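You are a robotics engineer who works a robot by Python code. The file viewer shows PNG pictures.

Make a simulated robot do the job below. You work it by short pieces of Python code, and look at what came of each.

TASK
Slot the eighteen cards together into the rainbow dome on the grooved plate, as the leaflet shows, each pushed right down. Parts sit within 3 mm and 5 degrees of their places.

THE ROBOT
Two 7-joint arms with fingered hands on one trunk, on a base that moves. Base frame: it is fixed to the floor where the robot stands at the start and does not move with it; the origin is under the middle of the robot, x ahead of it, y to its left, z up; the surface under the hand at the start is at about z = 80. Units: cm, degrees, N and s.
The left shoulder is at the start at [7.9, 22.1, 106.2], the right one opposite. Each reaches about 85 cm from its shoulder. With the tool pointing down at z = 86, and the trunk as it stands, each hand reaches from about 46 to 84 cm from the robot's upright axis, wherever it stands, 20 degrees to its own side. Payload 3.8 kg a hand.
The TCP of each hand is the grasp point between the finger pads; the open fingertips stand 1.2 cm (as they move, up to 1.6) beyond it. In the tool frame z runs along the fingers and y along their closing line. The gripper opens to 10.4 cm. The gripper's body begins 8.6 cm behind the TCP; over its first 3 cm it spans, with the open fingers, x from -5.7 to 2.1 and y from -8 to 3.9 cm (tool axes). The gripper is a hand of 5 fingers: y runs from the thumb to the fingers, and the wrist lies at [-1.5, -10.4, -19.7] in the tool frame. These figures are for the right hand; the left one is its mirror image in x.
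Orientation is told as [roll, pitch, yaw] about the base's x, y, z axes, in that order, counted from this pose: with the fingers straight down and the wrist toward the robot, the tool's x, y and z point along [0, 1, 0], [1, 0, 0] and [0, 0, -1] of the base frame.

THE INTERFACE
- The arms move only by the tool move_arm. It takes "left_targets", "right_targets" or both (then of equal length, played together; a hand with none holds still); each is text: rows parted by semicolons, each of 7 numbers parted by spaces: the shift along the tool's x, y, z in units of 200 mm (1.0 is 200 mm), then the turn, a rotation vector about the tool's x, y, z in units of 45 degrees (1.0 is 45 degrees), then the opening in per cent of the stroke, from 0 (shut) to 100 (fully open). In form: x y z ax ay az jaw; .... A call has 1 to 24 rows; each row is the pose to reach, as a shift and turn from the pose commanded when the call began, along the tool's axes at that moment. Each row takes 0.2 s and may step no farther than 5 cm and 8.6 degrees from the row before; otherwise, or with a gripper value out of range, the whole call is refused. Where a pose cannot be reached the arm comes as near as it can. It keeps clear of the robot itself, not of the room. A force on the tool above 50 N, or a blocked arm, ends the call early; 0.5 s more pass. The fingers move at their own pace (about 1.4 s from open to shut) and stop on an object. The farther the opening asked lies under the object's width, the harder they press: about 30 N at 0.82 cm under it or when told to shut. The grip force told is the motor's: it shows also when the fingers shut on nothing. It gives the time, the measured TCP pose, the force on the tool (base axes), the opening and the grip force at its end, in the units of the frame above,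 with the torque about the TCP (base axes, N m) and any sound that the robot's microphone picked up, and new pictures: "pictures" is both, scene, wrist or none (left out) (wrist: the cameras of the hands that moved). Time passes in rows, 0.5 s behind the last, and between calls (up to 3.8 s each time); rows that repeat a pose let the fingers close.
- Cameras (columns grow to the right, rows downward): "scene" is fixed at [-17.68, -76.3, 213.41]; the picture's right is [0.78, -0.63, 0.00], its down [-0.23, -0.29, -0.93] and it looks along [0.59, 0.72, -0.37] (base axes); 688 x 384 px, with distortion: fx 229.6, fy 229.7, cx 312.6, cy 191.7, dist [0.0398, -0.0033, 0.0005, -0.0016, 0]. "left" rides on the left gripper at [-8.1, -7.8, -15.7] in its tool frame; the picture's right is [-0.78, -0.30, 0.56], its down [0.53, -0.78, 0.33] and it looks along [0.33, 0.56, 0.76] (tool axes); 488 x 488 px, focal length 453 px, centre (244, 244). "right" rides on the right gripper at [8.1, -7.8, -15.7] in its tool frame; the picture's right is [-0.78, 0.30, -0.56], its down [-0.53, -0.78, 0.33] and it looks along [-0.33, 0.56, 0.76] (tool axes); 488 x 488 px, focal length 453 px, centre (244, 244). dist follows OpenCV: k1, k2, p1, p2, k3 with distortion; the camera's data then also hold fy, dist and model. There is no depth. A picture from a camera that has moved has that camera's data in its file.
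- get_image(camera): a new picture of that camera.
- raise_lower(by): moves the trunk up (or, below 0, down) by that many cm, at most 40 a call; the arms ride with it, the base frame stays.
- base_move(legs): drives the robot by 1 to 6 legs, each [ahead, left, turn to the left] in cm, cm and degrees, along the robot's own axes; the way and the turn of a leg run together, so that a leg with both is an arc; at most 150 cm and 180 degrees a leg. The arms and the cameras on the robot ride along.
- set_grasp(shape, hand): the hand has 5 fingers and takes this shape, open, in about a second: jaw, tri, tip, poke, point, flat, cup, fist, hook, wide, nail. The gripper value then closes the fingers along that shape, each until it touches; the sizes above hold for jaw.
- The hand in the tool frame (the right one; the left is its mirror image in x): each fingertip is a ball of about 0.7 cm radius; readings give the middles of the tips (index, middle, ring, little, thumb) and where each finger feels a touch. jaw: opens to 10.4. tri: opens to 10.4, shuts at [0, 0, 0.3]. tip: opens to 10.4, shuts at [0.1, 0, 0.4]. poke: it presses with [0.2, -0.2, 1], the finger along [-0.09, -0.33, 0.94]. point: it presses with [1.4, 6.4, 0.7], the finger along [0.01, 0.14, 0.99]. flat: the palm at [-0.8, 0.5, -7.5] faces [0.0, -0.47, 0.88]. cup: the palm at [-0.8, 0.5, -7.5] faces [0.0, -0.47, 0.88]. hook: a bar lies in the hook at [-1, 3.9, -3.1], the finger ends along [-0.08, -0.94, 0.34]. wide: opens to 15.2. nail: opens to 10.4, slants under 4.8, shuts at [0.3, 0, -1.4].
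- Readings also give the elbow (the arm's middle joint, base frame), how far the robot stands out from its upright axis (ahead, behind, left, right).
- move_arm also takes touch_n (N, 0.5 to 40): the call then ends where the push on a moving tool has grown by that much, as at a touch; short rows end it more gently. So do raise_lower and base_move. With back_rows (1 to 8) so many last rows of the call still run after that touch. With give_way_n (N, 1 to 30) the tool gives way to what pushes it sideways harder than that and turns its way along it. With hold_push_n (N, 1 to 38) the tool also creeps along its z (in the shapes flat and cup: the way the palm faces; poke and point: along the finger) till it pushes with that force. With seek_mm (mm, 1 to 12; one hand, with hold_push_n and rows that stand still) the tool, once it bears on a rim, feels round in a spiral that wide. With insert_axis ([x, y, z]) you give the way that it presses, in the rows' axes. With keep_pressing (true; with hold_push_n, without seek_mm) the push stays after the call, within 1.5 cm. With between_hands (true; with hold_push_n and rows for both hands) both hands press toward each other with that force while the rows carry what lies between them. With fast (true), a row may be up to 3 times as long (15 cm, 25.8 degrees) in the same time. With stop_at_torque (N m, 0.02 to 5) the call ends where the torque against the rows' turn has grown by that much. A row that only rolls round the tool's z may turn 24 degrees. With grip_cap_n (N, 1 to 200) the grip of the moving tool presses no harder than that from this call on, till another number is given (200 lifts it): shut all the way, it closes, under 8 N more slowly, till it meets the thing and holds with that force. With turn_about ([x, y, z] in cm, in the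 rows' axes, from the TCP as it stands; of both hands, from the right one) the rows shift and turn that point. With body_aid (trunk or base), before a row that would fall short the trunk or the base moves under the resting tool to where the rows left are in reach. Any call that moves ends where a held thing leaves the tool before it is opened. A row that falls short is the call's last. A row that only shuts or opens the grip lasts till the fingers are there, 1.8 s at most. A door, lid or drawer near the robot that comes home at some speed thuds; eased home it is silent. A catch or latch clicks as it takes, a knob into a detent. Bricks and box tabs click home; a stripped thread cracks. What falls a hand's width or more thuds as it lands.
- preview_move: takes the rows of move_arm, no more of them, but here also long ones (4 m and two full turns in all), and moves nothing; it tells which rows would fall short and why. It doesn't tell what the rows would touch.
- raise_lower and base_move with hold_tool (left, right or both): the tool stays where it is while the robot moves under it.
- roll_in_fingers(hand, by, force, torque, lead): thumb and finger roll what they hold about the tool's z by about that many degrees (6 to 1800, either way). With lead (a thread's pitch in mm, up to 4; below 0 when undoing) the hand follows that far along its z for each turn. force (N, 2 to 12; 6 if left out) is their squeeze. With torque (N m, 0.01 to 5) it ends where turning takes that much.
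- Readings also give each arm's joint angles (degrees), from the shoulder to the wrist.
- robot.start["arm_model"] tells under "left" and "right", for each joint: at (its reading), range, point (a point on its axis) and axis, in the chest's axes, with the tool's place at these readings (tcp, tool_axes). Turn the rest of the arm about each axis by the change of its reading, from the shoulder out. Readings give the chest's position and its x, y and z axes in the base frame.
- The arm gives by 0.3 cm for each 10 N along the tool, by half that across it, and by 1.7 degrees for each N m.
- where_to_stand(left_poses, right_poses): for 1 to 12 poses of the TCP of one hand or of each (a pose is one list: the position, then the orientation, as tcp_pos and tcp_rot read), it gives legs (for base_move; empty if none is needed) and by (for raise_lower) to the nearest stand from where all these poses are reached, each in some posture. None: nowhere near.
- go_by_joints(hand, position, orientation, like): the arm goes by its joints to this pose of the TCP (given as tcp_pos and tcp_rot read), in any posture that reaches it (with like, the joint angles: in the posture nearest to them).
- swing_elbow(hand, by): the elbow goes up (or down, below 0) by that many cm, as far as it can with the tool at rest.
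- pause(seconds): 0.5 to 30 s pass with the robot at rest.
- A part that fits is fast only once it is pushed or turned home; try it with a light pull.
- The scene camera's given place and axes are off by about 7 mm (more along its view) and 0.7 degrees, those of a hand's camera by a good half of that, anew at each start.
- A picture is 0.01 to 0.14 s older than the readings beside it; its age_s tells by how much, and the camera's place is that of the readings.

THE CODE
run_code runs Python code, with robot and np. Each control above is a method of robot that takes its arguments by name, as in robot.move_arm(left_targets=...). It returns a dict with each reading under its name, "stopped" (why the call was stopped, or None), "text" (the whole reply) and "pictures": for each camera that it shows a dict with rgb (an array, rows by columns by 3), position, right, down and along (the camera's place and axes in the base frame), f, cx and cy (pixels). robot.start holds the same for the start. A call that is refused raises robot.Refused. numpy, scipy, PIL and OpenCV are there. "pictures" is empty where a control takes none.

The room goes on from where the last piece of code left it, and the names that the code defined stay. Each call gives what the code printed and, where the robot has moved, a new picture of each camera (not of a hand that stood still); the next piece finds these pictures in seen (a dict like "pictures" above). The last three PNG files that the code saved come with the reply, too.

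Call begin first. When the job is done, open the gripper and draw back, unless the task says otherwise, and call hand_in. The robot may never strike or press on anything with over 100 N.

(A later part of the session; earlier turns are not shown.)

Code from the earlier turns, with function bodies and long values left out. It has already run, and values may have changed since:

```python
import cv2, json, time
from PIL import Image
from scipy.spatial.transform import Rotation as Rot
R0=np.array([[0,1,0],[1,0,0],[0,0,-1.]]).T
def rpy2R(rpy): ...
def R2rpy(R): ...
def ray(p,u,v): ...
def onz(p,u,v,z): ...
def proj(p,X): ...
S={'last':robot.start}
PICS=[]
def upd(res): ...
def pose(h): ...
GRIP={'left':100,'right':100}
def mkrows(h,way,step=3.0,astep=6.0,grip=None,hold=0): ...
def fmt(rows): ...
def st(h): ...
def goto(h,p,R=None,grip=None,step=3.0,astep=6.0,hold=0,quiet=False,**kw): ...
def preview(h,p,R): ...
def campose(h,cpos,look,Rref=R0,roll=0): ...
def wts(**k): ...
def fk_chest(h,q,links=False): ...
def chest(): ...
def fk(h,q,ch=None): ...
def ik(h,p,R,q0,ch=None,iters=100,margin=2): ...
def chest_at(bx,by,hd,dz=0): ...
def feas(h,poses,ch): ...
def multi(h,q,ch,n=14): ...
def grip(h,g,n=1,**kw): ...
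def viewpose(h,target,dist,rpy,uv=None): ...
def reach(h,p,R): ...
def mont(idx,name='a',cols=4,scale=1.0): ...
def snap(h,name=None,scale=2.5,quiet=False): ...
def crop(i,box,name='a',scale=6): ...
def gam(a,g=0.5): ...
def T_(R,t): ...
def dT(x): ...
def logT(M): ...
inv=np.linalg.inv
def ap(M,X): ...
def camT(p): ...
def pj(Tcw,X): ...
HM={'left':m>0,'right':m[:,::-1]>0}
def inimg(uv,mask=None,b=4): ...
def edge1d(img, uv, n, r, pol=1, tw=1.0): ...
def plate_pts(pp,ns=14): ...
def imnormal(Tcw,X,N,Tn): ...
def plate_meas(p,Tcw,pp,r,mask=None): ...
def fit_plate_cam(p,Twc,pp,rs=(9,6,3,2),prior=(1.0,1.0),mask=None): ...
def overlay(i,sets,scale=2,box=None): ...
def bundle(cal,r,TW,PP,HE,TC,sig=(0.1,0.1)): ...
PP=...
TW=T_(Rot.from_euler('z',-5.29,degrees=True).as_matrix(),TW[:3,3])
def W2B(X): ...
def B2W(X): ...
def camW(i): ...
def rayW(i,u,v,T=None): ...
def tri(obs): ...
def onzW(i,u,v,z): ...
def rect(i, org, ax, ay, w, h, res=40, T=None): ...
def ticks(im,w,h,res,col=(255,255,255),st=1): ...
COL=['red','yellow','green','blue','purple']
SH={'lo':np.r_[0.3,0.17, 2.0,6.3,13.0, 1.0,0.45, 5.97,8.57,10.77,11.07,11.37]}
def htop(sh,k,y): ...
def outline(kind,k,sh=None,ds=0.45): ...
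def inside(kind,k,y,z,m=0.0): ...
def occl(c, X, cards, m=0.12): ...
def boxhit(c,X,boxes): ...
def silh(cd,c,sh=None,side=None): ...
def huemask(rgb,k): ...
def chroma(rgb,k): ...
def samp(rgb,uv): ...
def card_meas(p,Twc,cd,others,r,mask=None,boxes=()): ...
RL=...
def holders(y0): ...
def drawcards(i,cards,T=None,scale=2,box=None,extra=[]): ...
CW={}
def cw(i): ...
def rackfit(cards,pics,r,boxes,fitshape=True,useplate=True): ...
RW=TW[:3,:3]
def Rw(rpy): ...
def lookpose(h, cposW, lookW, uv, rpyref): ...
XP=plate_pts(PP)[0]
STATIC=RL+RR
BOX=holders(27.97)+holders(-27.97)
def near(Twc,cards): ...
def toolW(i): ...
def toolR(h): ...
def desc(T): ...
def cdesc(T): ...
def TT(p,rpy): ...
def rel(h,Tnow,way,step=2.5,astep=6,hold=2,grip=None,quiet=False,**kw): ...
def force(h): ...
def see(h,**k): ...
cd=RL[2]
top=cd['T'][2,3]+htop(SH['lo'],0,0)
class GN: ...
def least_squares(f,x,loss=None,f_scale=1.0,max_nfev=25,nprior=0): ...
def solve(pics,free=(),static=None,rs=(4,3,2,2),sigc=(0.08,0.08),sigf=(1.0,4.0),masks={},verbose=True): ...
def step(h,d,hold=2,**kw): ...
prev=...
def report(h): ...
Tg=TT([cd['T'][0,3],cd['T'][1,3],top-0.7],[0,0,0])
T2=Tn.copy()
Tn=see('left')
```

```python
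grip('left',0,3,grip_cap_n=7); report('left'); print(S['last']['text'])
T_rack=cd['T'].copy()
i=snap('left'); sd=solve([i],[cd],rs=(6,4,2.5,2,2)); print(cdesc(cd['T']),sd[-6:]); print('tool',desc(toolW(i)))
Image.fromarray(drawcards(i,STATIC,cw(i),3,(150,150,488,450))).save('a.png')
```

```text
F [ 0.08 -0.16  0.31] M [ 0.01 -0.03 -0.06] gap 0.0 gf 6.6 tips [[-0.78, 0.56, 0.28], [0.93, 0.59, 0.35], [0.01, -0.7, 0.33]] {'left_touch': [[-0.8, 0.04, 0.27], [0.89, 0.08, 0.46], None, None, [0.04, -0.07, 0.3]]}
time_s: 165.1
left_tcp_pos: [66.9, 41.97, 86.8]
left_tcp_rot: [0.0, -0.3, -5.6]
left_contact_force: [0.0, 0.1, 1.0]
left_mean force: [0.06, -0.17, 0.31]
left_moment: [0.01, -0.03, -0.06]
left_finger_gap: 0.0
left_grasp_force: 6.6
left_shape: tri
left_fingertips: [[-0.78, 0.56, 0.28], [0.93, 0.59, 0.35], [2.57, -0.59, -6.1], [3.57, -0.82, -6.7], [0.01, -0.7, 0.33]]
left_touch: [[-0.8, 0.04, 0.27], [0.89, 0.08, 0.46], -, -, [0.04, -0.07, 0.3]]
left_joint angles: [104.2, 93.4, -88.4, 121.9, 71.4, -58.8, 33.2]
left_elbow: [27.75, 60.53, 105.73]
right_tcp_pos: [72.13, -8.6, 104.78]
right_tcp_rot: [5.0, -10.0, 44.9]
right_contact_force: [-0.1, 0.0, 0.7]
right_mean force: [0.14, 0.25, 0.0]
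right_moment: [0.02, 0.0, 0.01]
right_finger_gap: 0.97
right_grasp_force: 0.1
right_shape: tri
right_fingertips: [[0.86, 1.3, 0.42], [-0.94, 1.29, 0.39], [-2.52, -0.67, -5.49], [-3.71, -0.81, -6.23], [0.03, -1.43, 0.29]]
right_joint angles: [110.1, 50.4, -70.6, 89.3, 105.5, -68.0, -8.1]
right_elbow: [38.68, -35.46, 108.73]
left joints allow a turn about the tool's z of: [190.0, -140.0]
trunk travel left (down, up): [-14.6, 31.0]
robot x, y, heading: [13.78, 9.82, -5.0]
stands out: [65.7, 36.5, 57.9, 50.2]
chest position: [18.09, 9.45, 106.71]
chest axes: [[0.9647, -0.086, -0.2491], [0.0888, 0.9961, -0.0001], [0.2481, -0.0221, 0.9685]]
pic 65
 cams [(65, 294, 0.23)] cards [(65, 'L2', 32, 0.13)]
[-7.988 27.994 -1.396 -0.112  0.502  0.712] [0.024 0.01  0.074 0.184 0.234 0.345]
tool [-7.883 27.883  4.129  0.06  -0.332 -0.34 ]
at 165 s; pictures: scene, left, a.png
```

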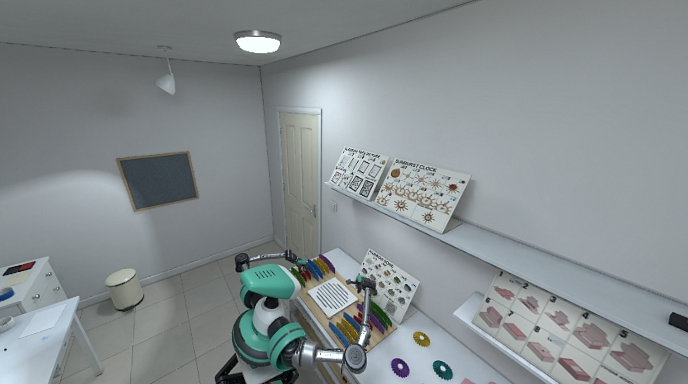

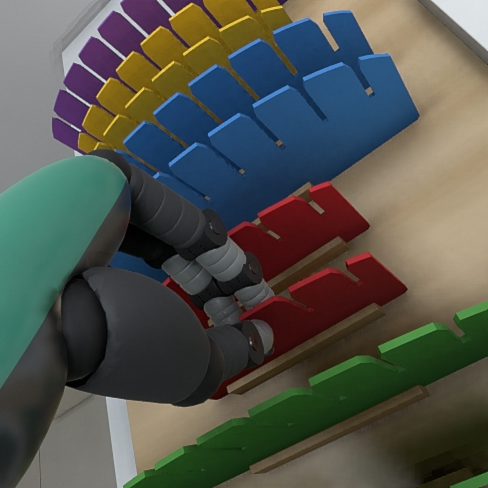

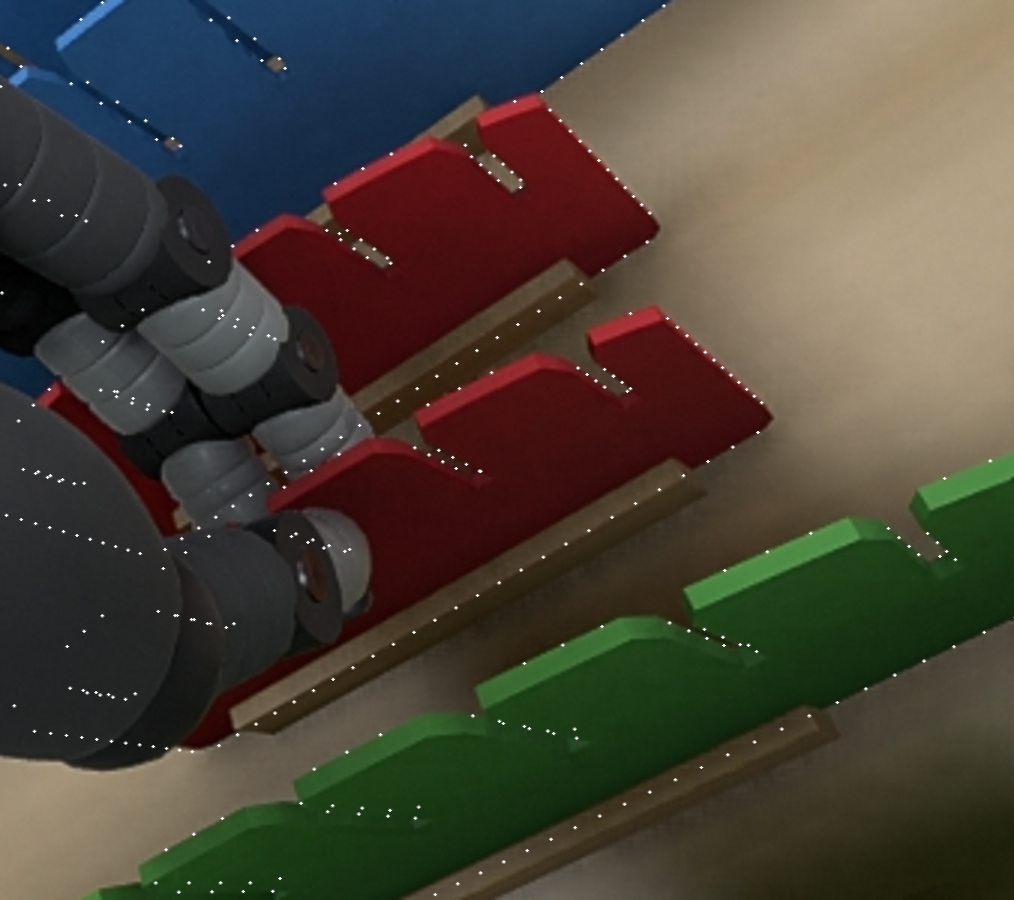

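```python
hp2=np.array([(0,195),(45,168),(88,152),(105,147),(130,158),(165,180),(205,205),(224,215),(228,232),(250,250),(263,265),(263,282),(275,296),(268,303),(248,312),(262,320),(274,335),(273,357),(258,365),(222,385),(205,400),(180,408),(130,402),(70,390),(50,440),(28,488),(0,488)])
m=np.zeros((488,488),np.uint8); cv2.fillPoly(m,[hp2.astype(np.int32)],1); m=cv2.dilate(m,np.ones((9,9),np.uint8))
HM2={'left':m>0,'right':m[:,::-1]>0}
HELD={'left':None,'right':None}
def look(h,obs=False,rs=(6,4,2.5,2,2),verbose=True,sigf=(0.5,3.0)):
    # picture(s), fit of camera(s) and held card; returns tool pose and card pose (plate frame)
    cd,G=HELD[h]; i=snap(h,quiet=True); pics=[i]; masks={i:HM2[h]}
    solve([i],static=[c for c in STATIC if c is not cd],masks=masks,rs=(4,2.5),verbose=False)
    cd['T']=toolW(i)@G
    if obs:
        j=snap('right' if h=='left' else 'left',quiet=True); pics.append(j)
    sd=solve(pics,[cd],masks=masks,rs=rs,verbose=verbose,sigf=sigf)
    G=inv(toolW(i))@cd['T']; HELD[h]=(cd,G); S['pics']=pics
    if verbose: print(' card',cdesc(cd['T']),'sd',sd[-6:],'\n tool',desc(toolW(i)),'inhand',cdesc(T_(R0,[0,0,0])@G))
    return toolW(i),cd['T']
HELD['left']=(cd,inv(toolW(65))@cd['T'])
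Tn=toolW(65); T2=Tn.copy(); T2[2,3]+=2
rel('left',Tn,T2,step=0.5); report('left'); Tn,Tc=look('left')
T2=Tn.copy(); T2[2,3]+=9
rel('left',Tn,T2,step=1.5); report('left'); Tn,Tc=look('left')
i=S['pics'][0]; Image.fromarray(drawcards(i,STATIC,cw(i),3,(150,150,488,450))).save('a.png')
```

```text
F [ 0.08  0.49 -0.03] M [0. 0. 0.] gap 0.0 gf 7.4 tips [[-0.82, 0.7, 0.4], [0.93, 0.59, 0.35], [0.01, -0.7, 0.33]] {'left_touch': [[-0.9, 0.2, 0.32], [0.89, 0.0, 0.41], None, None, [0.02, -0.08, 0.28]]}
 cams [(66, 339, 0.24)] cards [(66, 'L2', 54, 0.26)]
 card [-8.151 27.879  0.722 -1.226  2.813  3.324] sd [0.015 0.01  0.036 0.125 0.212 0.074] 
 tool [-7.881 27.874  6.229  0.059 -0.34  -0.326] inhand [-0.303 -0.002 -5.505 -1.264  3.156  3.647]
  F [ 0.08 -0.49 -0.09] M [ 0.01 -0.01 -0.01] gap 0.0 gf 6.4 tips [[-0.82, 0.7, 0.4], [0.93, 0.59, 0.35], [0.01, -0.7, 0.33]] {'left_touch': [[-0.88, 0.16, 0.28], [0.89, 0.08, 0.45], None, None, [0.0, -0.05, 0.25]]}
 cams [(67, 428, 0.19)] cards [(67, 'L2', 57, 0.33)]
 card [-8.381 27.858  9.842 -1.41   2.953  3.411] sd [0.013 0.015 0.03  0.124 0.092 0.066] 
 tool [-8.056 27.89  15.287  0.027 -0.3   -0.323] inhand [-0.353 -0.036 -5.444 -1.417  3.255  3.734]
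at 168 s; pictures: scene, left, a.png
```

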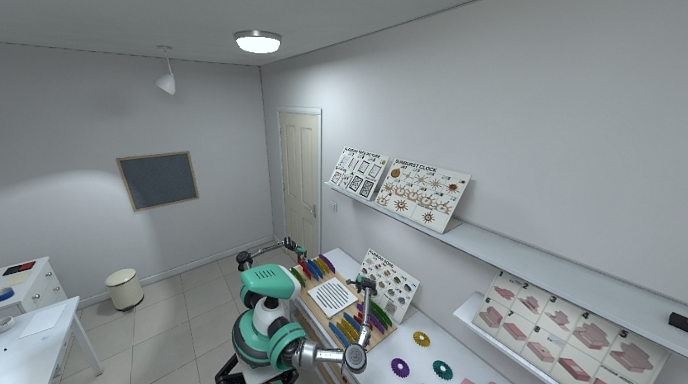

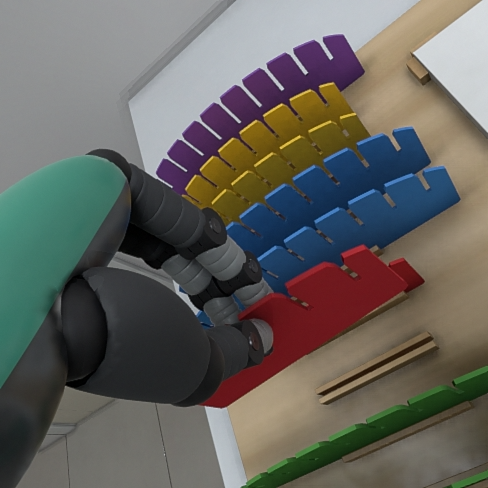

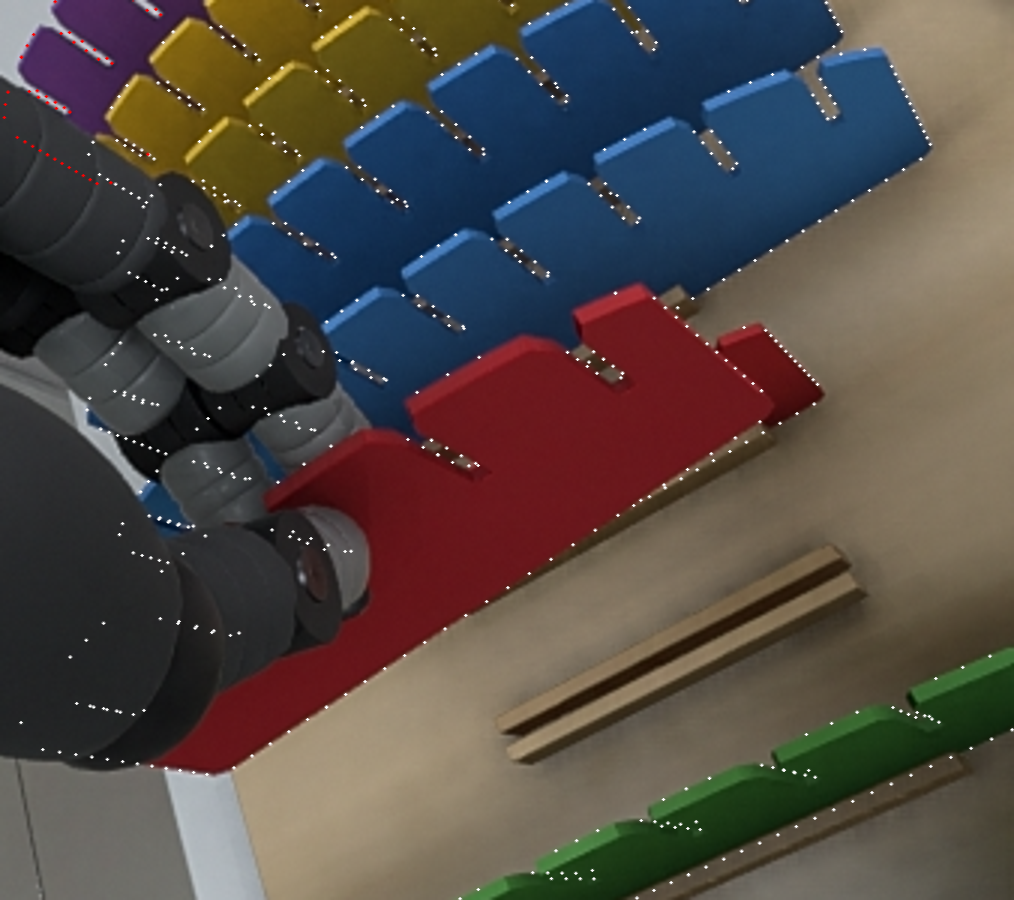

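```python
def gotoW(h,T,**k): return goto(h,W2B(T[:3,3]),RW@T[:3,:3],**k)
def CT(x,y,z,rpy=(0,0,0)): return T_(Rot.from_euler('xyz',rpy,degrees=True).as_matrix(),[x,y,z])
for x in(9.6,0,-9.6):
    p,R=lookpose('right',[x,-28,27],[x,0,2],(140,240),[0,0,65]); print(B2W(p),R2rpy(RW.T@R),reach('right',p,R))
p,R=lookpose('right',[9.6,-28,27],[9.6,0,2],(140,240),[0,0,65]); goto('right',p,R,hold=2)
G=HELD['left'][1]
gotoW('left',CT(9.6,0,10)@inv(G),step=2.5)
gotoW('left',CT(9.6,0,2)@inv(G),step=2,hold=2); report('left')
Tn,Tc=look('left'); Tn,Tc=look('left',True)
mont([drawcards(i,STATIC,cw(i),2,extra=[(pj(inv(cw(i)),XP),(255,0,0))]) for i in S['pics']],cols=2)
```

```text
[ 14.778 -15.821  12.99 ] [ 20.764 -18.936  76.738] 5.57075854790857
[  5.178 -15.821  12.99 ] [ 20.764 -18.936  76.738] 9.19151292573556e-14
[ -4.422 -15.821  12.99 ] [ 20.764 -18.936  76.738] 1.7291735934269977e-14
right pos [81.47, -4.84, 98.16] rot [16.6, -16.0, 63.8] F [0.1, -0.3, -0.7] M [-0.01, 0.01, 0.02] gap 0.97 gf 0.1 stop None
left pos [82.07, 12.62, 98.14] rot [1.5, -3.1, -9.0] F [-0.4, 0.0, 0.8] M [-0.01, 0.0, -0.01] gap 0.0 gf 7.2 stop None
left pos [81.73, 12.64, 90.23] rot [1.5, -3.2, -9.0] F [0.2, -0.1, 0.0] M [0.04, -0.02, -0.02] gap 0.0 gf 7.1 stop None
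  F [0.21 0.33 0.11] M [ 0.04 -0.02 -0.02] gap 0.0 gf 7.1 tips [[-0.82, 0.7, 0.4], [0.93, 0.59, 0.35], [0.01, -0.7, 0.33]] {'left_touch': [[-0.87, 0.16, 0.29], [0.93, 0.13, 0.48], None, None, [0.04, -0.13, 0.32]]}
 cams [(68, 115, 0.53)] cards [(68, 'L2', 64, 0.09)]
 card [ 9.475  0.059  1.94   0.005 -0.214  0.284] sd [0.012 0.015 0.027 0.092 0.09  0.058] 
 tool [ 9.507 -0.072  7.428  1.468 -3.36  -3.874] inhand [-0.362 -0.011 -5.477 -1.218  3.243  4.083]
 cams [(69, 115, 0.52), (70, 378, 0.33)] cards [(69, 'L2', 64, 0.11), (70, 'L2', 51, 0.34)]
 card [ 9.445  0.03   1.99  -0.044 -0.169  0.221] sd [0.007 0.016 0.02  0.088 0.063 0.04 ] 
 tool [ 9.493 -0.092  7.449  1.463 -3.368 -3.882] inhand [-0.377 -0.021 -5.448 -1.264  3.294  4.026]
at 175 s; pictures: scene, right, left, a.png
```

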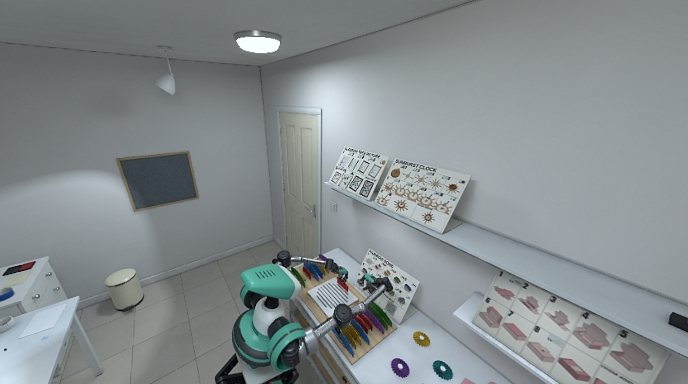

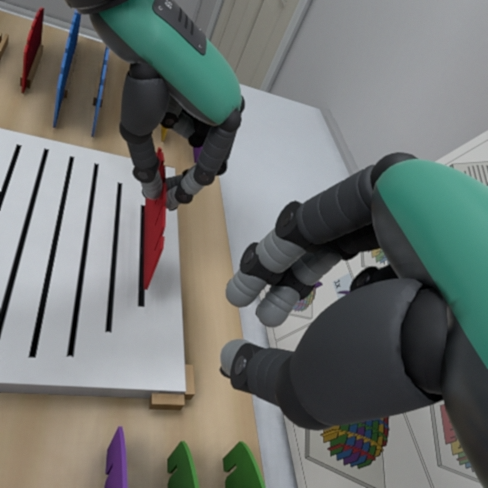

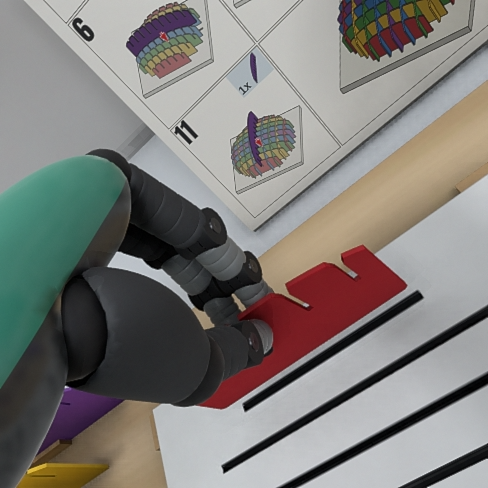

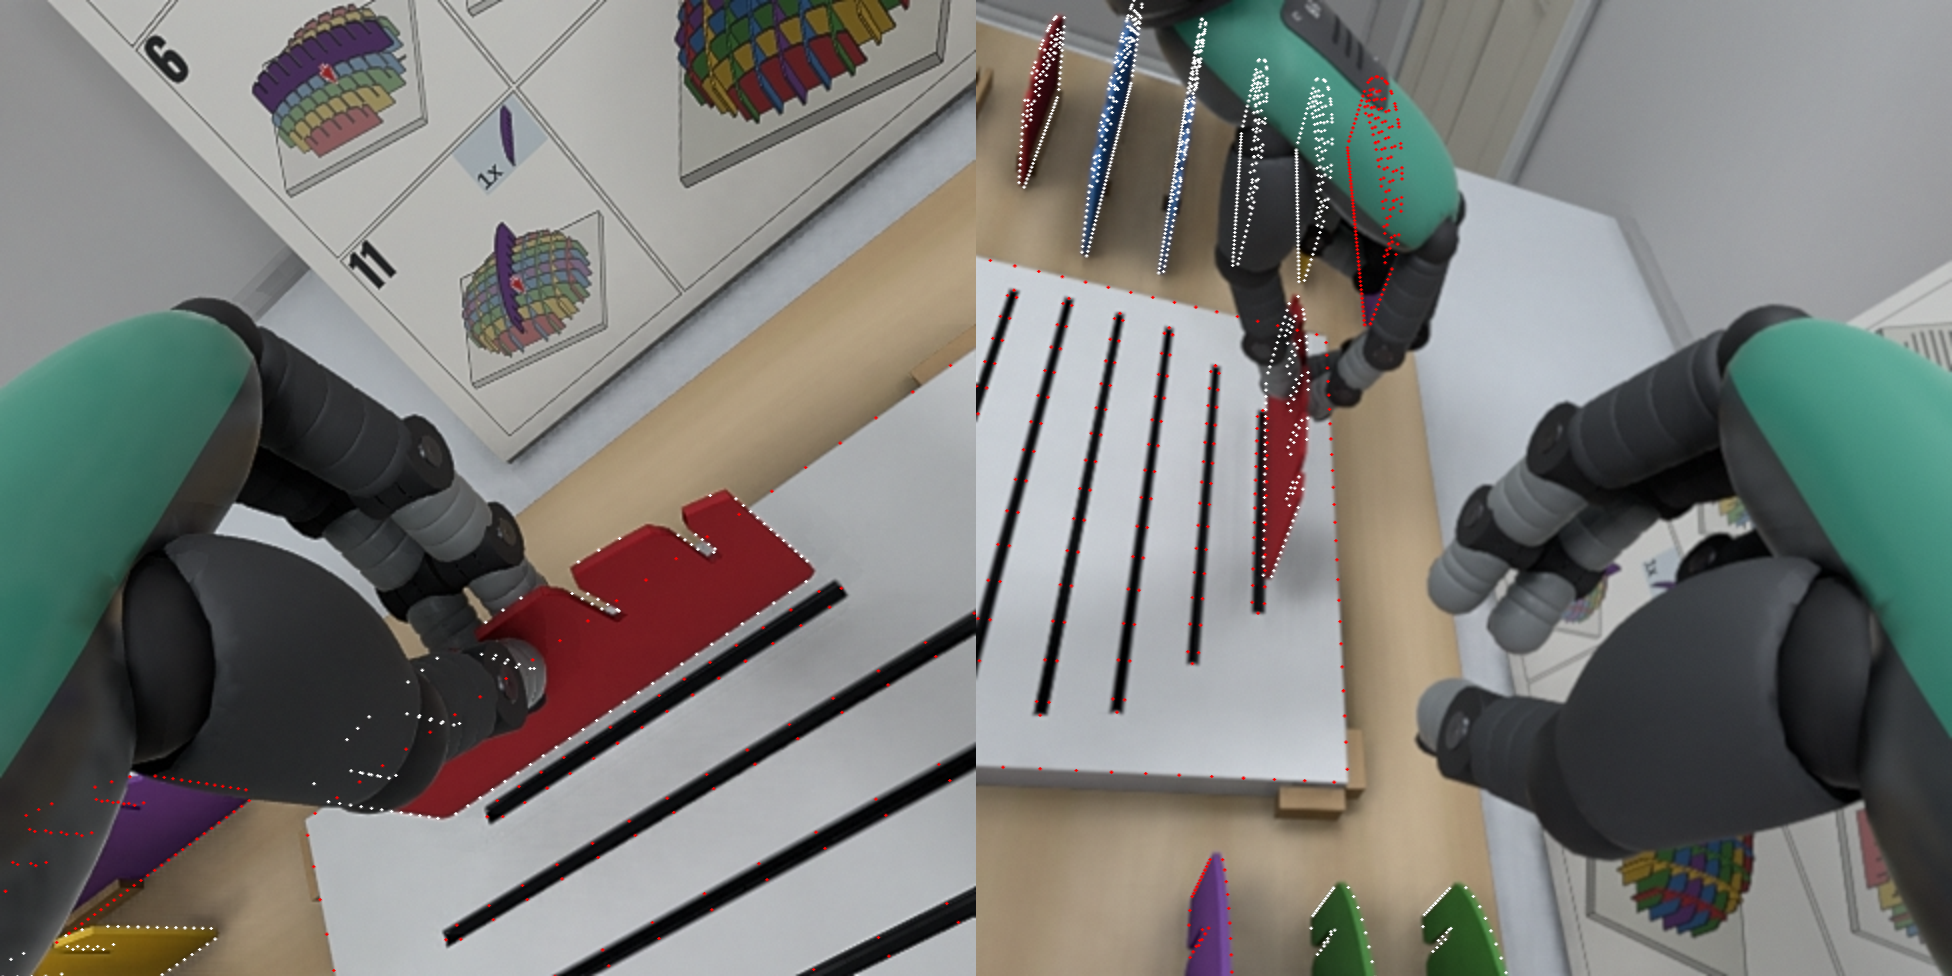

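```python
def cerr(cd,Tt):
    E=inv(Tt)@cd['T']; return cdesc(E)
def servo(h,Tt,obs=True,tol=(0.04,0.04,0.12),atol=(0.45,0.7,0.3),n=8,touch=2.5,verbose=False,first=True):
    cd=HELD[h][0]
    for it in range(n+1):
        if it or first: Tn,Tc=look(h,obs,verbose=verbose,rs=(4,2.5,2) if it else (6,4,2.5,2))
        else: Tn,Tc=toolW(S['pics'][0]),cd['T']
        e=cerr(cd,Tt); print('  err',e,'F',force(h)[0].round(1))
        okp=np.abs(e[:3])<tol; oka=np.abs(e[3:])<atol
        if okp.all() and oka.all(): return True
        if it==n: return False
        e2=e.copy()
        e2[3:]=np.where(oka,e[3:],np.where(np.abs(e[3:])<1,0.35*e[3:],0.15*np.sign(e[3:])))
        e2[:3]=np.where(np.abs(e[:3])<0.2,0.25*e[:3],0)
        Tc2=Tt@CT(*e2[:3],e2[3:])
        rel(h,Tn,Tc2@inv(Tc)@Tn,step=0.6,**({'touch_n':touch} if touch else {}))
        if S['stopped']: return False
servo('left',CT(9.6,0,0.35))
mont([drawcards(i,STATIC,cw(i),3,b,extra=[(pj(inv(cw(i)),XP),(255,0,0))]) for i,b in zip(S['pics'],[(180,200,480,460),(30,110,330,370)])],cols=2)
```

```text
err [-0.156  0.027  1.64  -0.044 -0.171  0.222] F [0.2 0.3 0.1]
  err [ 0.028  0.01   0.051 -0.163 -0.048  0.245] F [0.3 0.2 0. ]
at 176 s; pictures: scene, left, a.png
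```

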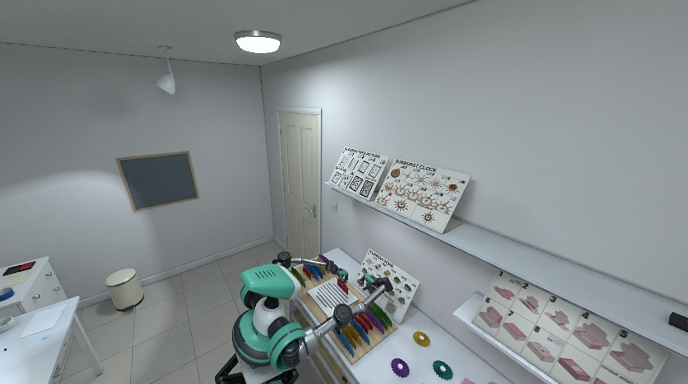

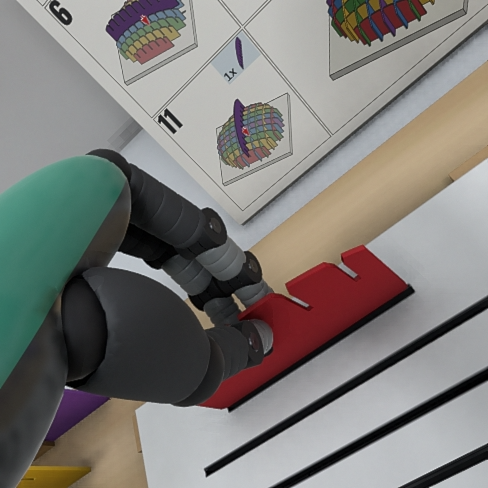

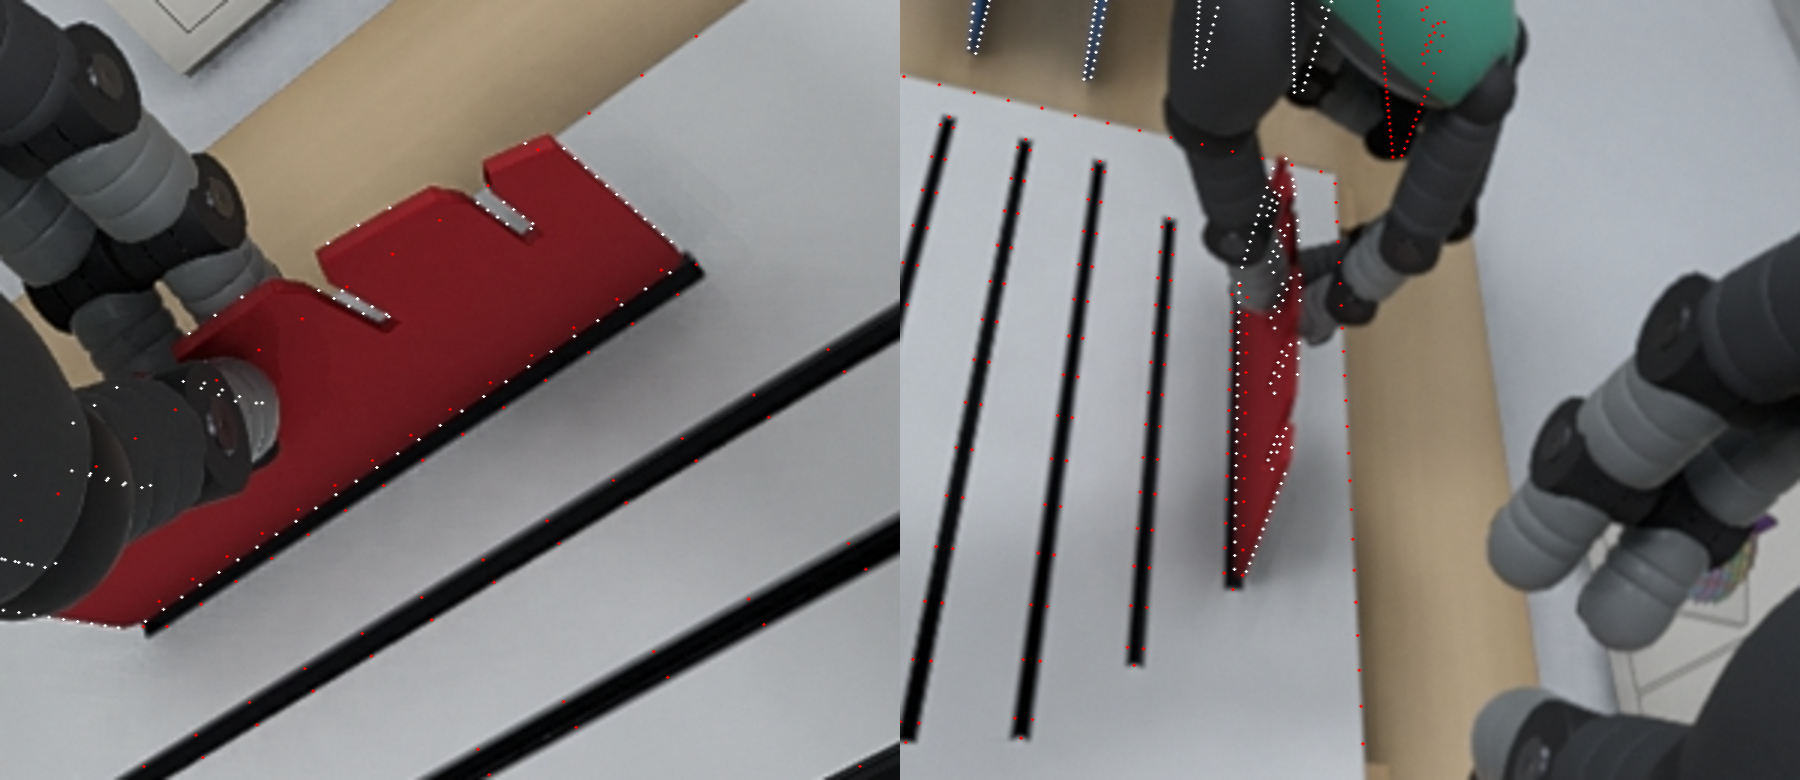

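```python
def down(h,dz,dxy=(0,0),touch=3,step=0.15,obs=True,hold=2,**kw):
    Tn=toolW(S['pics'][0]); T2=Tn.copy(); T2[:3,3]+=[dxy[0],dxy[1],-dz]
    rel(h,Tn,T2,step=step,touch_n=touch,hold=hold,**kw); f,m=force(h)
    Tn,Tc=look(h,obs,verbose=False,rs=(4,2.5,2))
    print('  card',cdesc(Tc),'tool',Tn[:3,3],'F',f.round(1),'M',m.round(2),'inh',cdesc(T_(R0,[0,0,0])@HELD[h][1]).round(2),{k:v for k,v in S['last'].items() if 'sound' in k or 'heard' in k})
down('left',0.7)
if not S['stopped']: down('left',0.4)
mont([drawcards(i,STATIC,cw(i),3,b,extra=[(pj(inv(cw(i)),XP),(255,0,0))]) for i,b in zip(S['pics'],[(180,200,480,460),(30,110,330,370)])],cols=2)
```

```text
card [ 9.618  0.046 -0.351 -0.29  -0.356  0.089] tool [ 9.656 -0.051  5.104] F [ 0.1 -0.1  0.1] M [-0.02 -0.01 -0.01] inh [-0.36 -0.04 -5.44 -1.47  3.08  3.9 ] {}
  card [ 9.635  0.05  -0.699  0.012  0.382 -0.074] tool [ 9.747 -0.074  4.747] F [-0.  -0.3 -0.3] M [-0.02 -0.02  0.  ] inh [-0.44 -0.02 -5.43 -1.23  3.85  3.68] {}
at 179 s; pictures: scene, left, a.png
```

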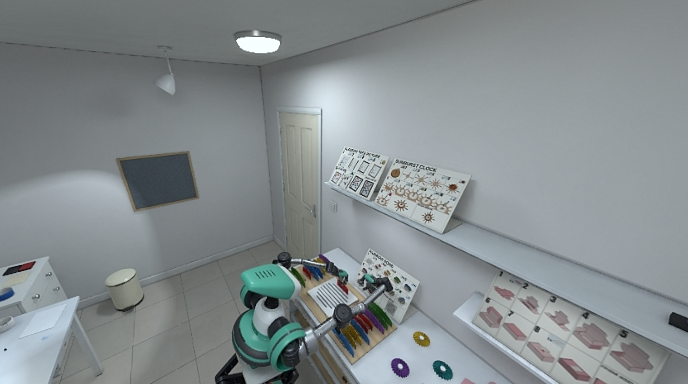

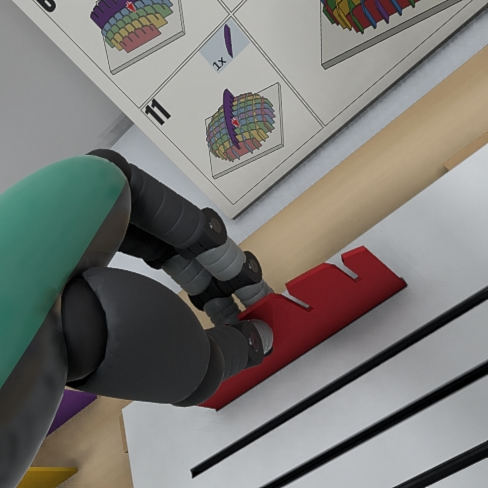

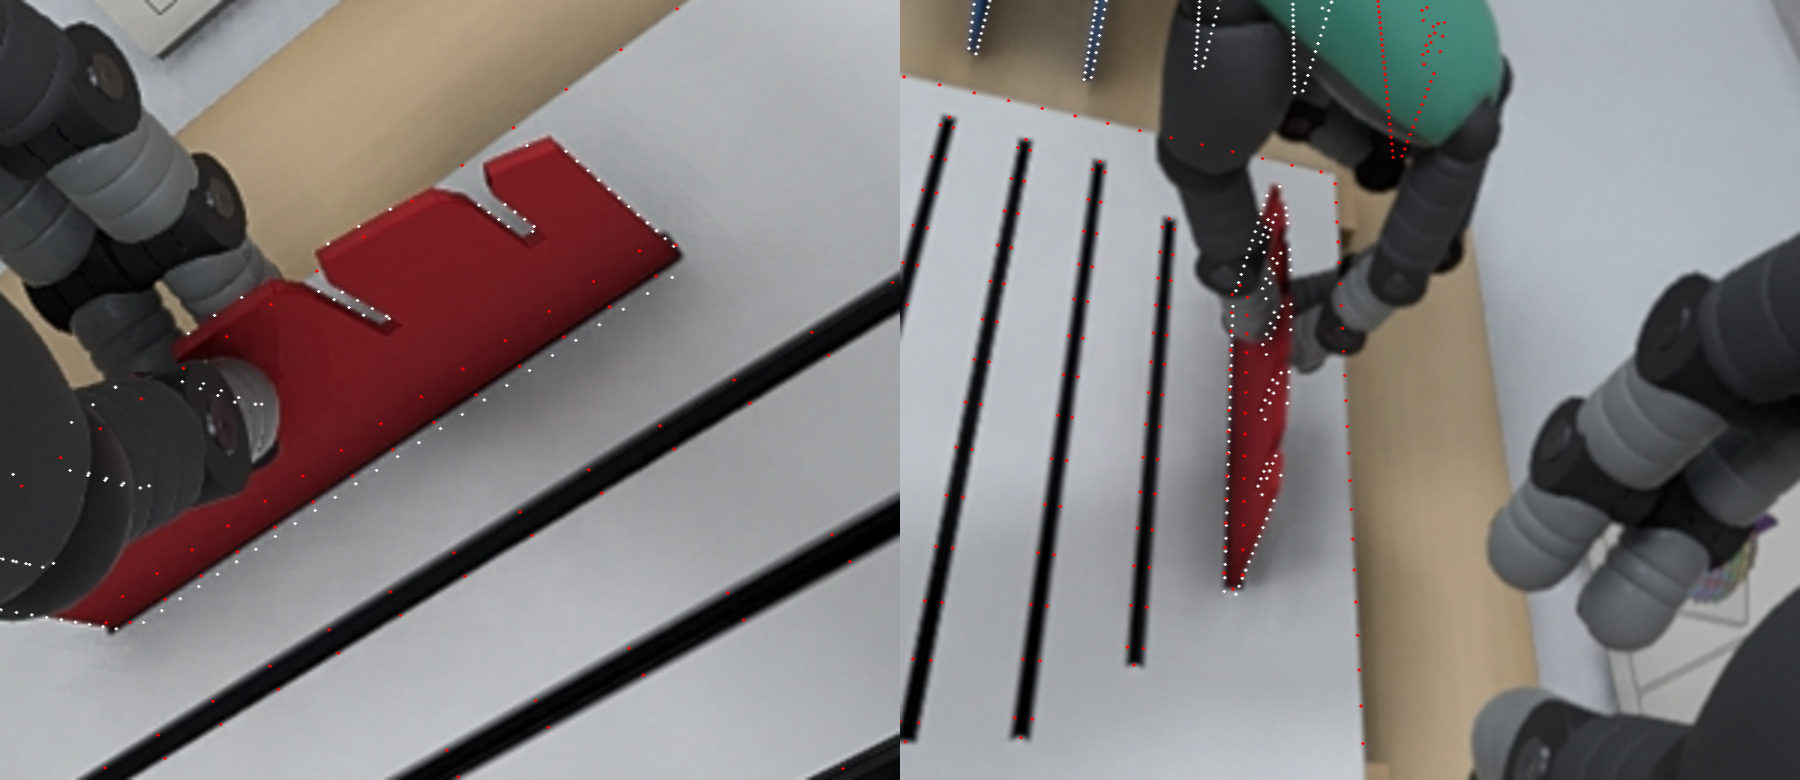

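```python
down('left',0.25,(-0.08,0.02),step=0.1)
if not S['stopped']: down('left',0.2,step=0.1)
if not S['stopped']: down('left',0.15,step=0.08)
print(S['last']['text'][:600])
```

```text
card [ 9.608 -0.063 -0.931 -0.942  0.052 -0.265] tool [ 9.704 -0.117  4.536] F [-0.2  0.2 -0.2] M [ 0.02 -0.03  0.03] inh [-0.41 -0.1  -5.45 -2.22  3.43  3.48] {}
  card [ 9.623 -0.019 -1.078 -0.176 -0.05  -0.321] tool [ 9.705 -0.149  4.384] F [-0.1  0.5  0.9] M [0.01 0.   0.02] inh [-0.41 -0.02 -5.45 -1.45  3.4   3.43] {}
  card [ 9.619 -0.039 -1.083 -0.194  0.068 -0.305] tool [ 9.718 -0.157  4.361] F [0.2 0.6 2.3] M [ 0.    0.   -0.01] inh [-0.43 -0.03 -5.43 -1.46  3.56  3.45] {}
time_s: 181.9
left_tcp_pos: [81.88, 12.54, 87.06]
left_tcp_rot: [1.5, -3.3, -9.0]
left_contact_force: [0.1, 1.0, 3.4]
left_mean force: [0.21, 0.54, 2.34]
left_moment: [0.0, 0.0, -0.01]
left_finger_gap: 0.0
left_grasp_force: 7.0
left_shape: tri
left_fingertips: [[-0.83, 0.58, 0.24], [0.95, 0.47, 0.45], [2.47, -0.35, -6.54], [3.66, -0.55, -7.06], [0.01, -0.7, 0.33]]
left_touch: [[-0.75, 0.03, 0.28], [0.82, -0.01, 0.37], -, -, [0.03, -0.14, 0.33]]
left_joint angles: [104.5, 32.3, -89.0, 86.3, 56.4, -67.2, 56.2]
left_elbow: [51.17, 41.84, 105.7]
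right_tcp_pos: [81.49, -4.81, 98.16]
right_tcp_rot:
at 182 s; pictures: scene, left
```

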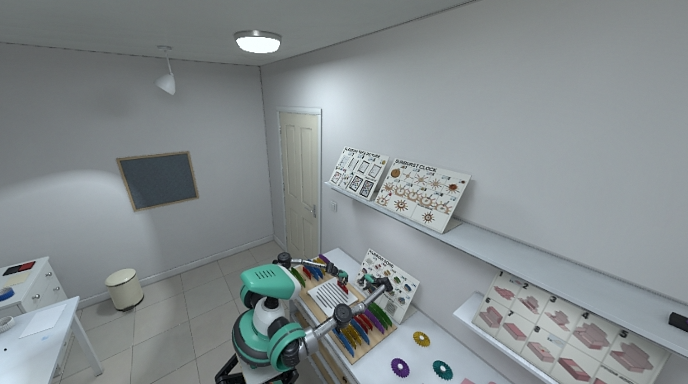

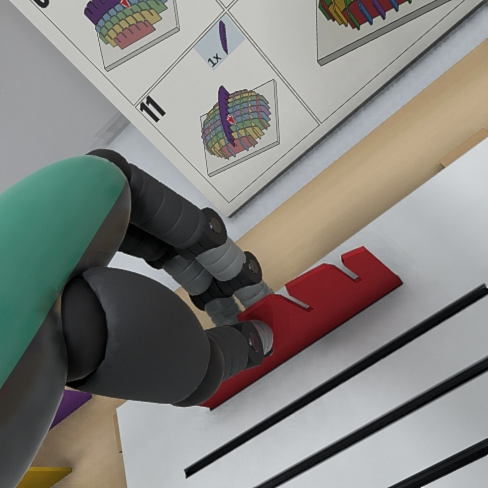

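```python
down('left',0.15,(-0.05,0.05),step=0.08,touch=6)
down('left',-0.2,step=0.1,touch=6)
def release(h,g=8,up=3.0):
    cd=HELD[h][0]; grip(h,g,3); HELD[h]=None; report(h)
    Tn=toolR(h); T2=Tn.copy(); T2[2,3]+=up; rel(h,Tn,T2,step=0.6,touch_n=4)
    return cd
def check(cds,hands=('left','right'),**k):
    pics=[snap(h,quiet=True) for h in hands]; S['pics']=pics
    solve(pics,cds,sigf=(0.3,2.0),**k)
    for c in cds: print(' ',c['name'],COL[c['k']],cdesc(c['T']))
cd=release('left'); check([cd])
```

```text
card [ 9.633 -0.018 -1.107 -0.306 -0.831 -0.263] tool [ 9.637 -0.114  4.332] F [0.1 0.  4. ] M [-0.01 -0.01 -0.01] inh [-0.35 -0.04 -5.43 -1.5   2.8   3.53] {}
  card [ 9.663 -0.01  -1.066 -0.159 -1.814 -0.264] tool [ 9.584 -0.109  4.349] F [-0.  -0.1  2.9] M [ 0.02 -0.02 -0.01] inh [-0.26 -0.03 -5.41 -1.36  1.79  3.56] {}
  F [0.02 0.02 0.68] M [ 0.01 -0.01  0.01] gap 0.83 gf 0.2 tips [[-0.83, 1.14, 0.31], [0.92, 1.23, 0.37], [-0.01, -1.22, 0.37]] {}
 cams [(89, 100, 0.58), (90, 368, 0.33)] cards [(89, 'L2', 38, 0.13), (90, 'L2', 20, 0.2)]
  L2 red [ 9.633 -0.03  -1.029  0.001 -0.471 -0.088]
at 188 s; pictures: scene, left
```

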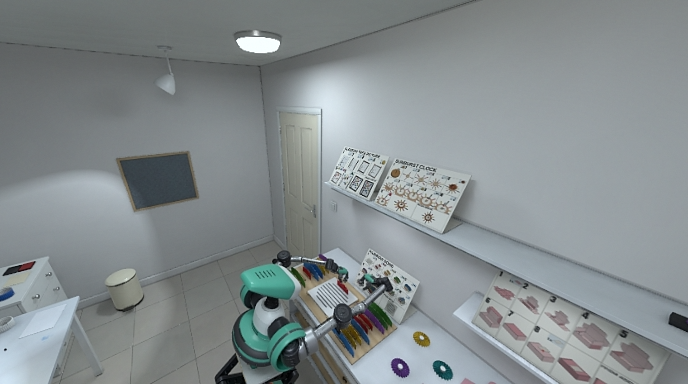

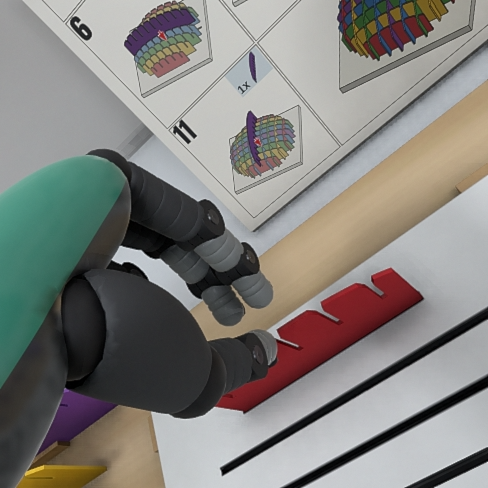

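```python
def resid_view(i,cards=None,mask=None,scale=2):
    cards=near(cw(i),STATIC) if cards is None else cards; p=PICS[i]; T=cw(i); c=T[:3,3]
    ok,m,n=plate_meas(p,inv(T),PP,2,mask); ok&=~occl(c,XP,cards,0.3); uv=[pj(inv(T),XP[ok])]; ms=[m[ok]]; ns=[n[ok]]
    for cd in cards:
        ok,m,n,side,K=card_meas(p,T,cd,[o for o in cards if o is not cd],2,mask,BOX+[((-13,-13,-2),(13,13,0.06))])
        uv.append(pj(inv(T)@cd['T'],silh(cd,c,side=side)[0][ok])); ms.append(m[ok]); ns.append(n[ok])
    uv,ms,ns=map(np.vstack,(uv,ms,ns)); r=((ms-uv)*ns).sum(1)
    im=overlay(i,[(uv,(255,255,255))],scale)
    for a,rr,n in zip(uv,r,ns):
        p0=(a+.5)*scale; cv2.line(im,tuple(p0.astype(int)),tuple((p0+n*rr*20).astype(int)),(255,0,255) if abs(rr)>.5 else (0,255,255),1)
    return im
mont([resid_view(89),resid_view(90)],cols=2)
```

```text
at 188 s; pictures: a.png
```

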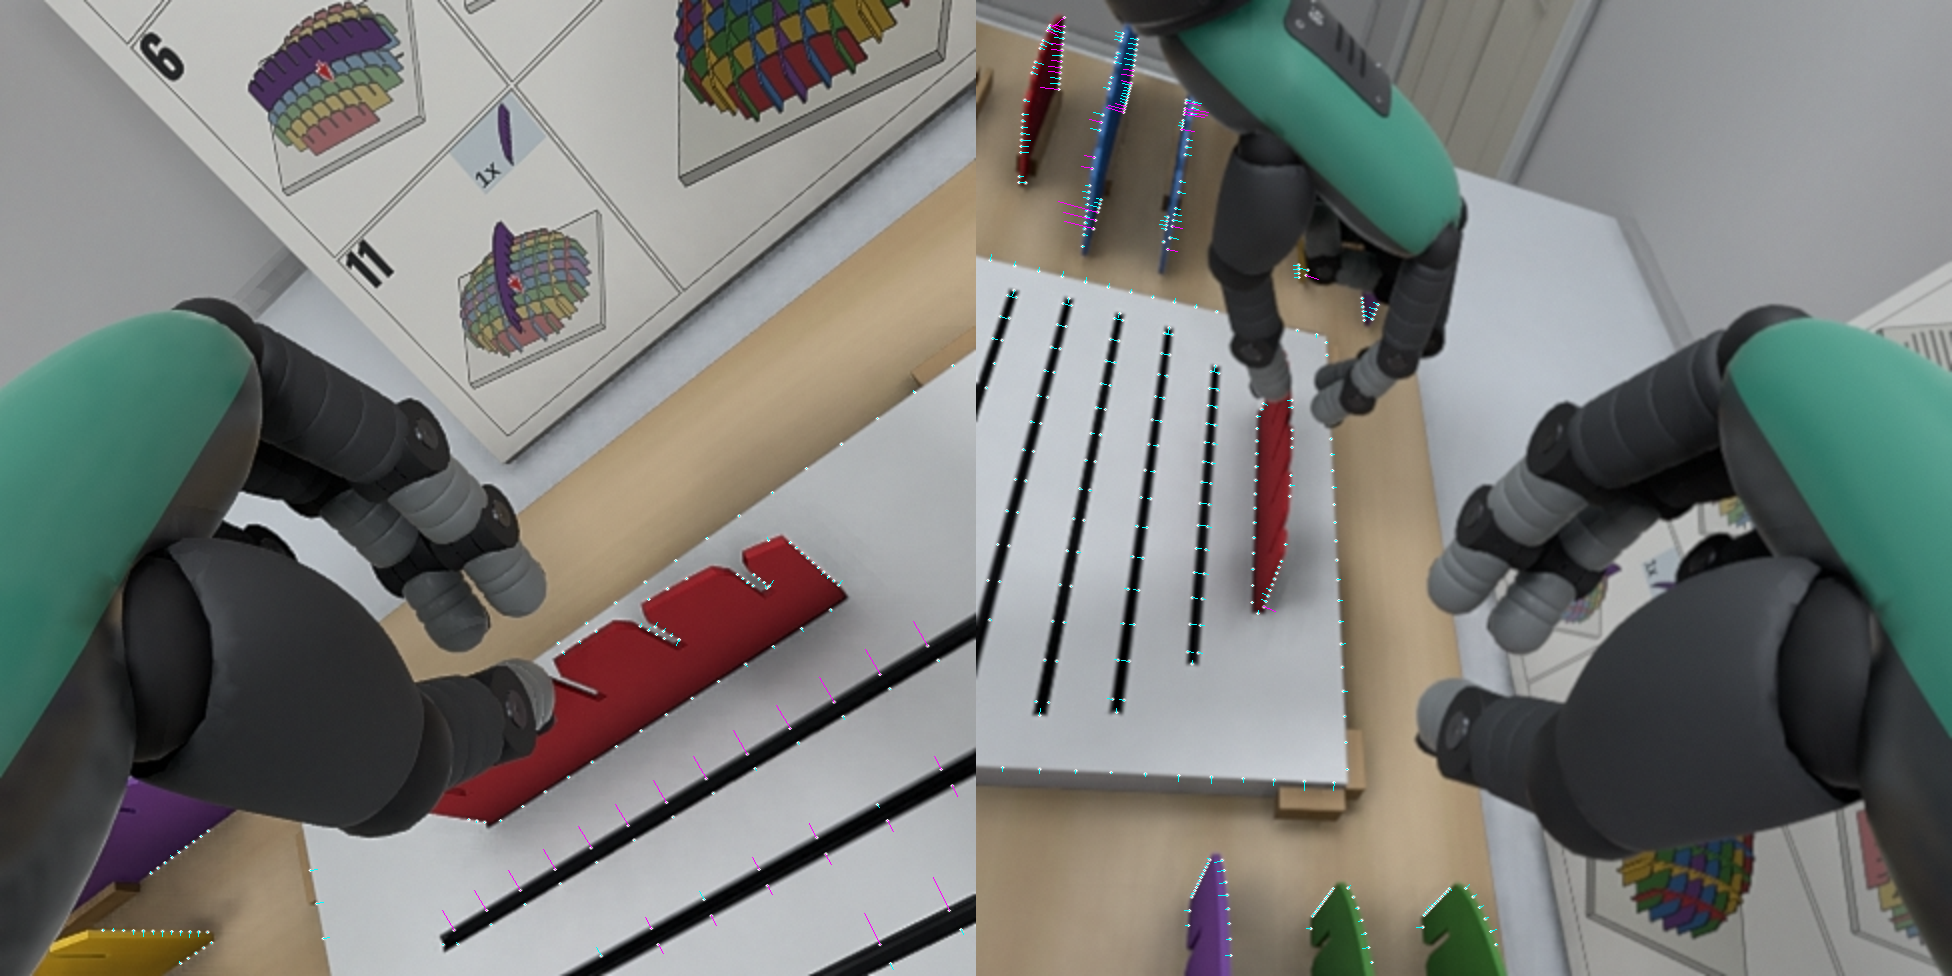

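```python
PP[2:6]=0.21; PP[1]=0.255; XP,NP_,KP=plate_pts(PP)
PA=np.concatenate([np.arange(14)+30*g for g in range(9)]); PB=PA+15
def plate_meas(p,Tcw,pp,r,mask=None):
    uv,n=imnormal(Tcw,XP,NP_,np.cross(NP_,[0,0,1]))
    off,s=edge1d(p['rgb'][...,2].astype(float),uv,n,max(r,2.5))
    ok=inimg(uv,HM[p['hand']] if mask is None else mask)&(s>np.where(KP==2,12,22))
    # the side that should be white must be bright and grey
    c=samp(p['rgb'],uv+(off+2.5)[:,None]*n); ok&=(c.min(1)>85)&(c.max(1)-c.min(1)<22)
    both=ok[PA]&ok[PB]; mean=(off[PA]+off[PB])/2; both&=np.abs(mean)<1.3
    off[PA]-=mean; off[PB]-=mean; ok[PA]=both; ok[PB]=both
    return ok,uv+off[:,None]*n,n
solve([89,90],[cd]); print(cdesc(cd['T']))
def topz(cd): return cd['T'][2,3]+htop(SH[cd['kind']],cd['k'],0)
def approach(h,cd,depth=1.0,rpy=(0,-3,-3.5),dx=0.0,dy=0.0,g=8,zs=14):
    Tn=toolR(h)
    if Tn[2,3]<zs-1: T2=Tn.copy(); T2[2,3]=zs; gotoW(h,T2,quiet=True,step=2)
    R=rpy2R(rpy); tip=np.array([cd['T'][0,3]+dx,cd['T'][1,3]+dy,topz(cd)-depth]); Tg=T_(R,tip-R@[0,0,0.35])
    up=lambda d:T_(R,Tg[:3,3]+[0,0,d])
    for T in(up(zs-Tg[2,3]),Tg):
        e=reach(h,W2B(T[:3,3]),RW@R); assert e<0.2,('reach',e)
    if GRIP[h]!=g: grip(h,g,2)
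    gotoW(h,up(zs-Tg[2,3]),quiet=True); gotoW(h,up(5.5),quiet=True,step=1.5,hold=1)
    assert not S['stopped'],S['stopped']
    i=snap(h,quiet=True); solve([i],[cd],sigf=(0.05,0.5),verbose=False); Tn=toolW(i)
    rel(h,Tn,up(depth+1.2),step=1.0,touch_n=3); assert not S['stopped']
    for it in range(3):
        Tn=see(h,verbose=False); e=desc(Tn)-desc(up(depth+1.2)); print('  above',e)
        if np.abs(e[:2]).max()<0.13: break
        T2=Tn.copy(); T2[:3,3]-=e[:3]*0.8; rel(h,Tn,T2,touch_n=3)
    T2=Tn.copy(); T2[:3,3]=Tg[:3,3]+np.r_[e[:2]*0.4,0]
    rel(h,Tn,T2,step=0.4,touch_n=2.5); Tn=see(h,verbose=False); print('  at',desc(Tn)-desc(Tg)); report(h); S['pics']=[len(PICS)-1]
    return Tn
cd=RL[3]; Tn=approach('left',cd,0.85,(0,-6,-3.5),dx=-0.1)
check([RL[4],cd],('left',)); crop(len(PICS)-1,(100,100,488,450),'a',3)
```

```text
cams [(89, 85, 0.34), (90, 352, 0.33)] cards [(89, 'L2', 38, 0.13), (90, 'L2', 20, 0.24)]
[ 9.609 -0.065 -1.05  -0.145 -0.254 -0.064]
  above [-0.04   0.069  0.102  0.027  0.187  0.399]
  at [ 0.066 -0.021 -0.025  0.027  0.163  0.375]
  F [-0.17  0.27 -0.2 ] M [-0.01  0.02 -0.03] gap 0.83 gf 0.0 tips [[-0.83, 1.14, 0.31], [0.92, 1.23, 0.37], [-0.01, -1.22, 0.37]] {}
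 cams [(94, 190, 0.24)] cards [(94, 'L4', 60, 0.26), (94, 'L3', 36, 0.13)]
  L4 blue [-0.008 27.982 -1.311  0.195  0.397 -0.034]
  L3 red [-3.988 27.969 -1.425 -0.162  0.311  0.222]
at 197 s; pictures: scene, left, a.png
```

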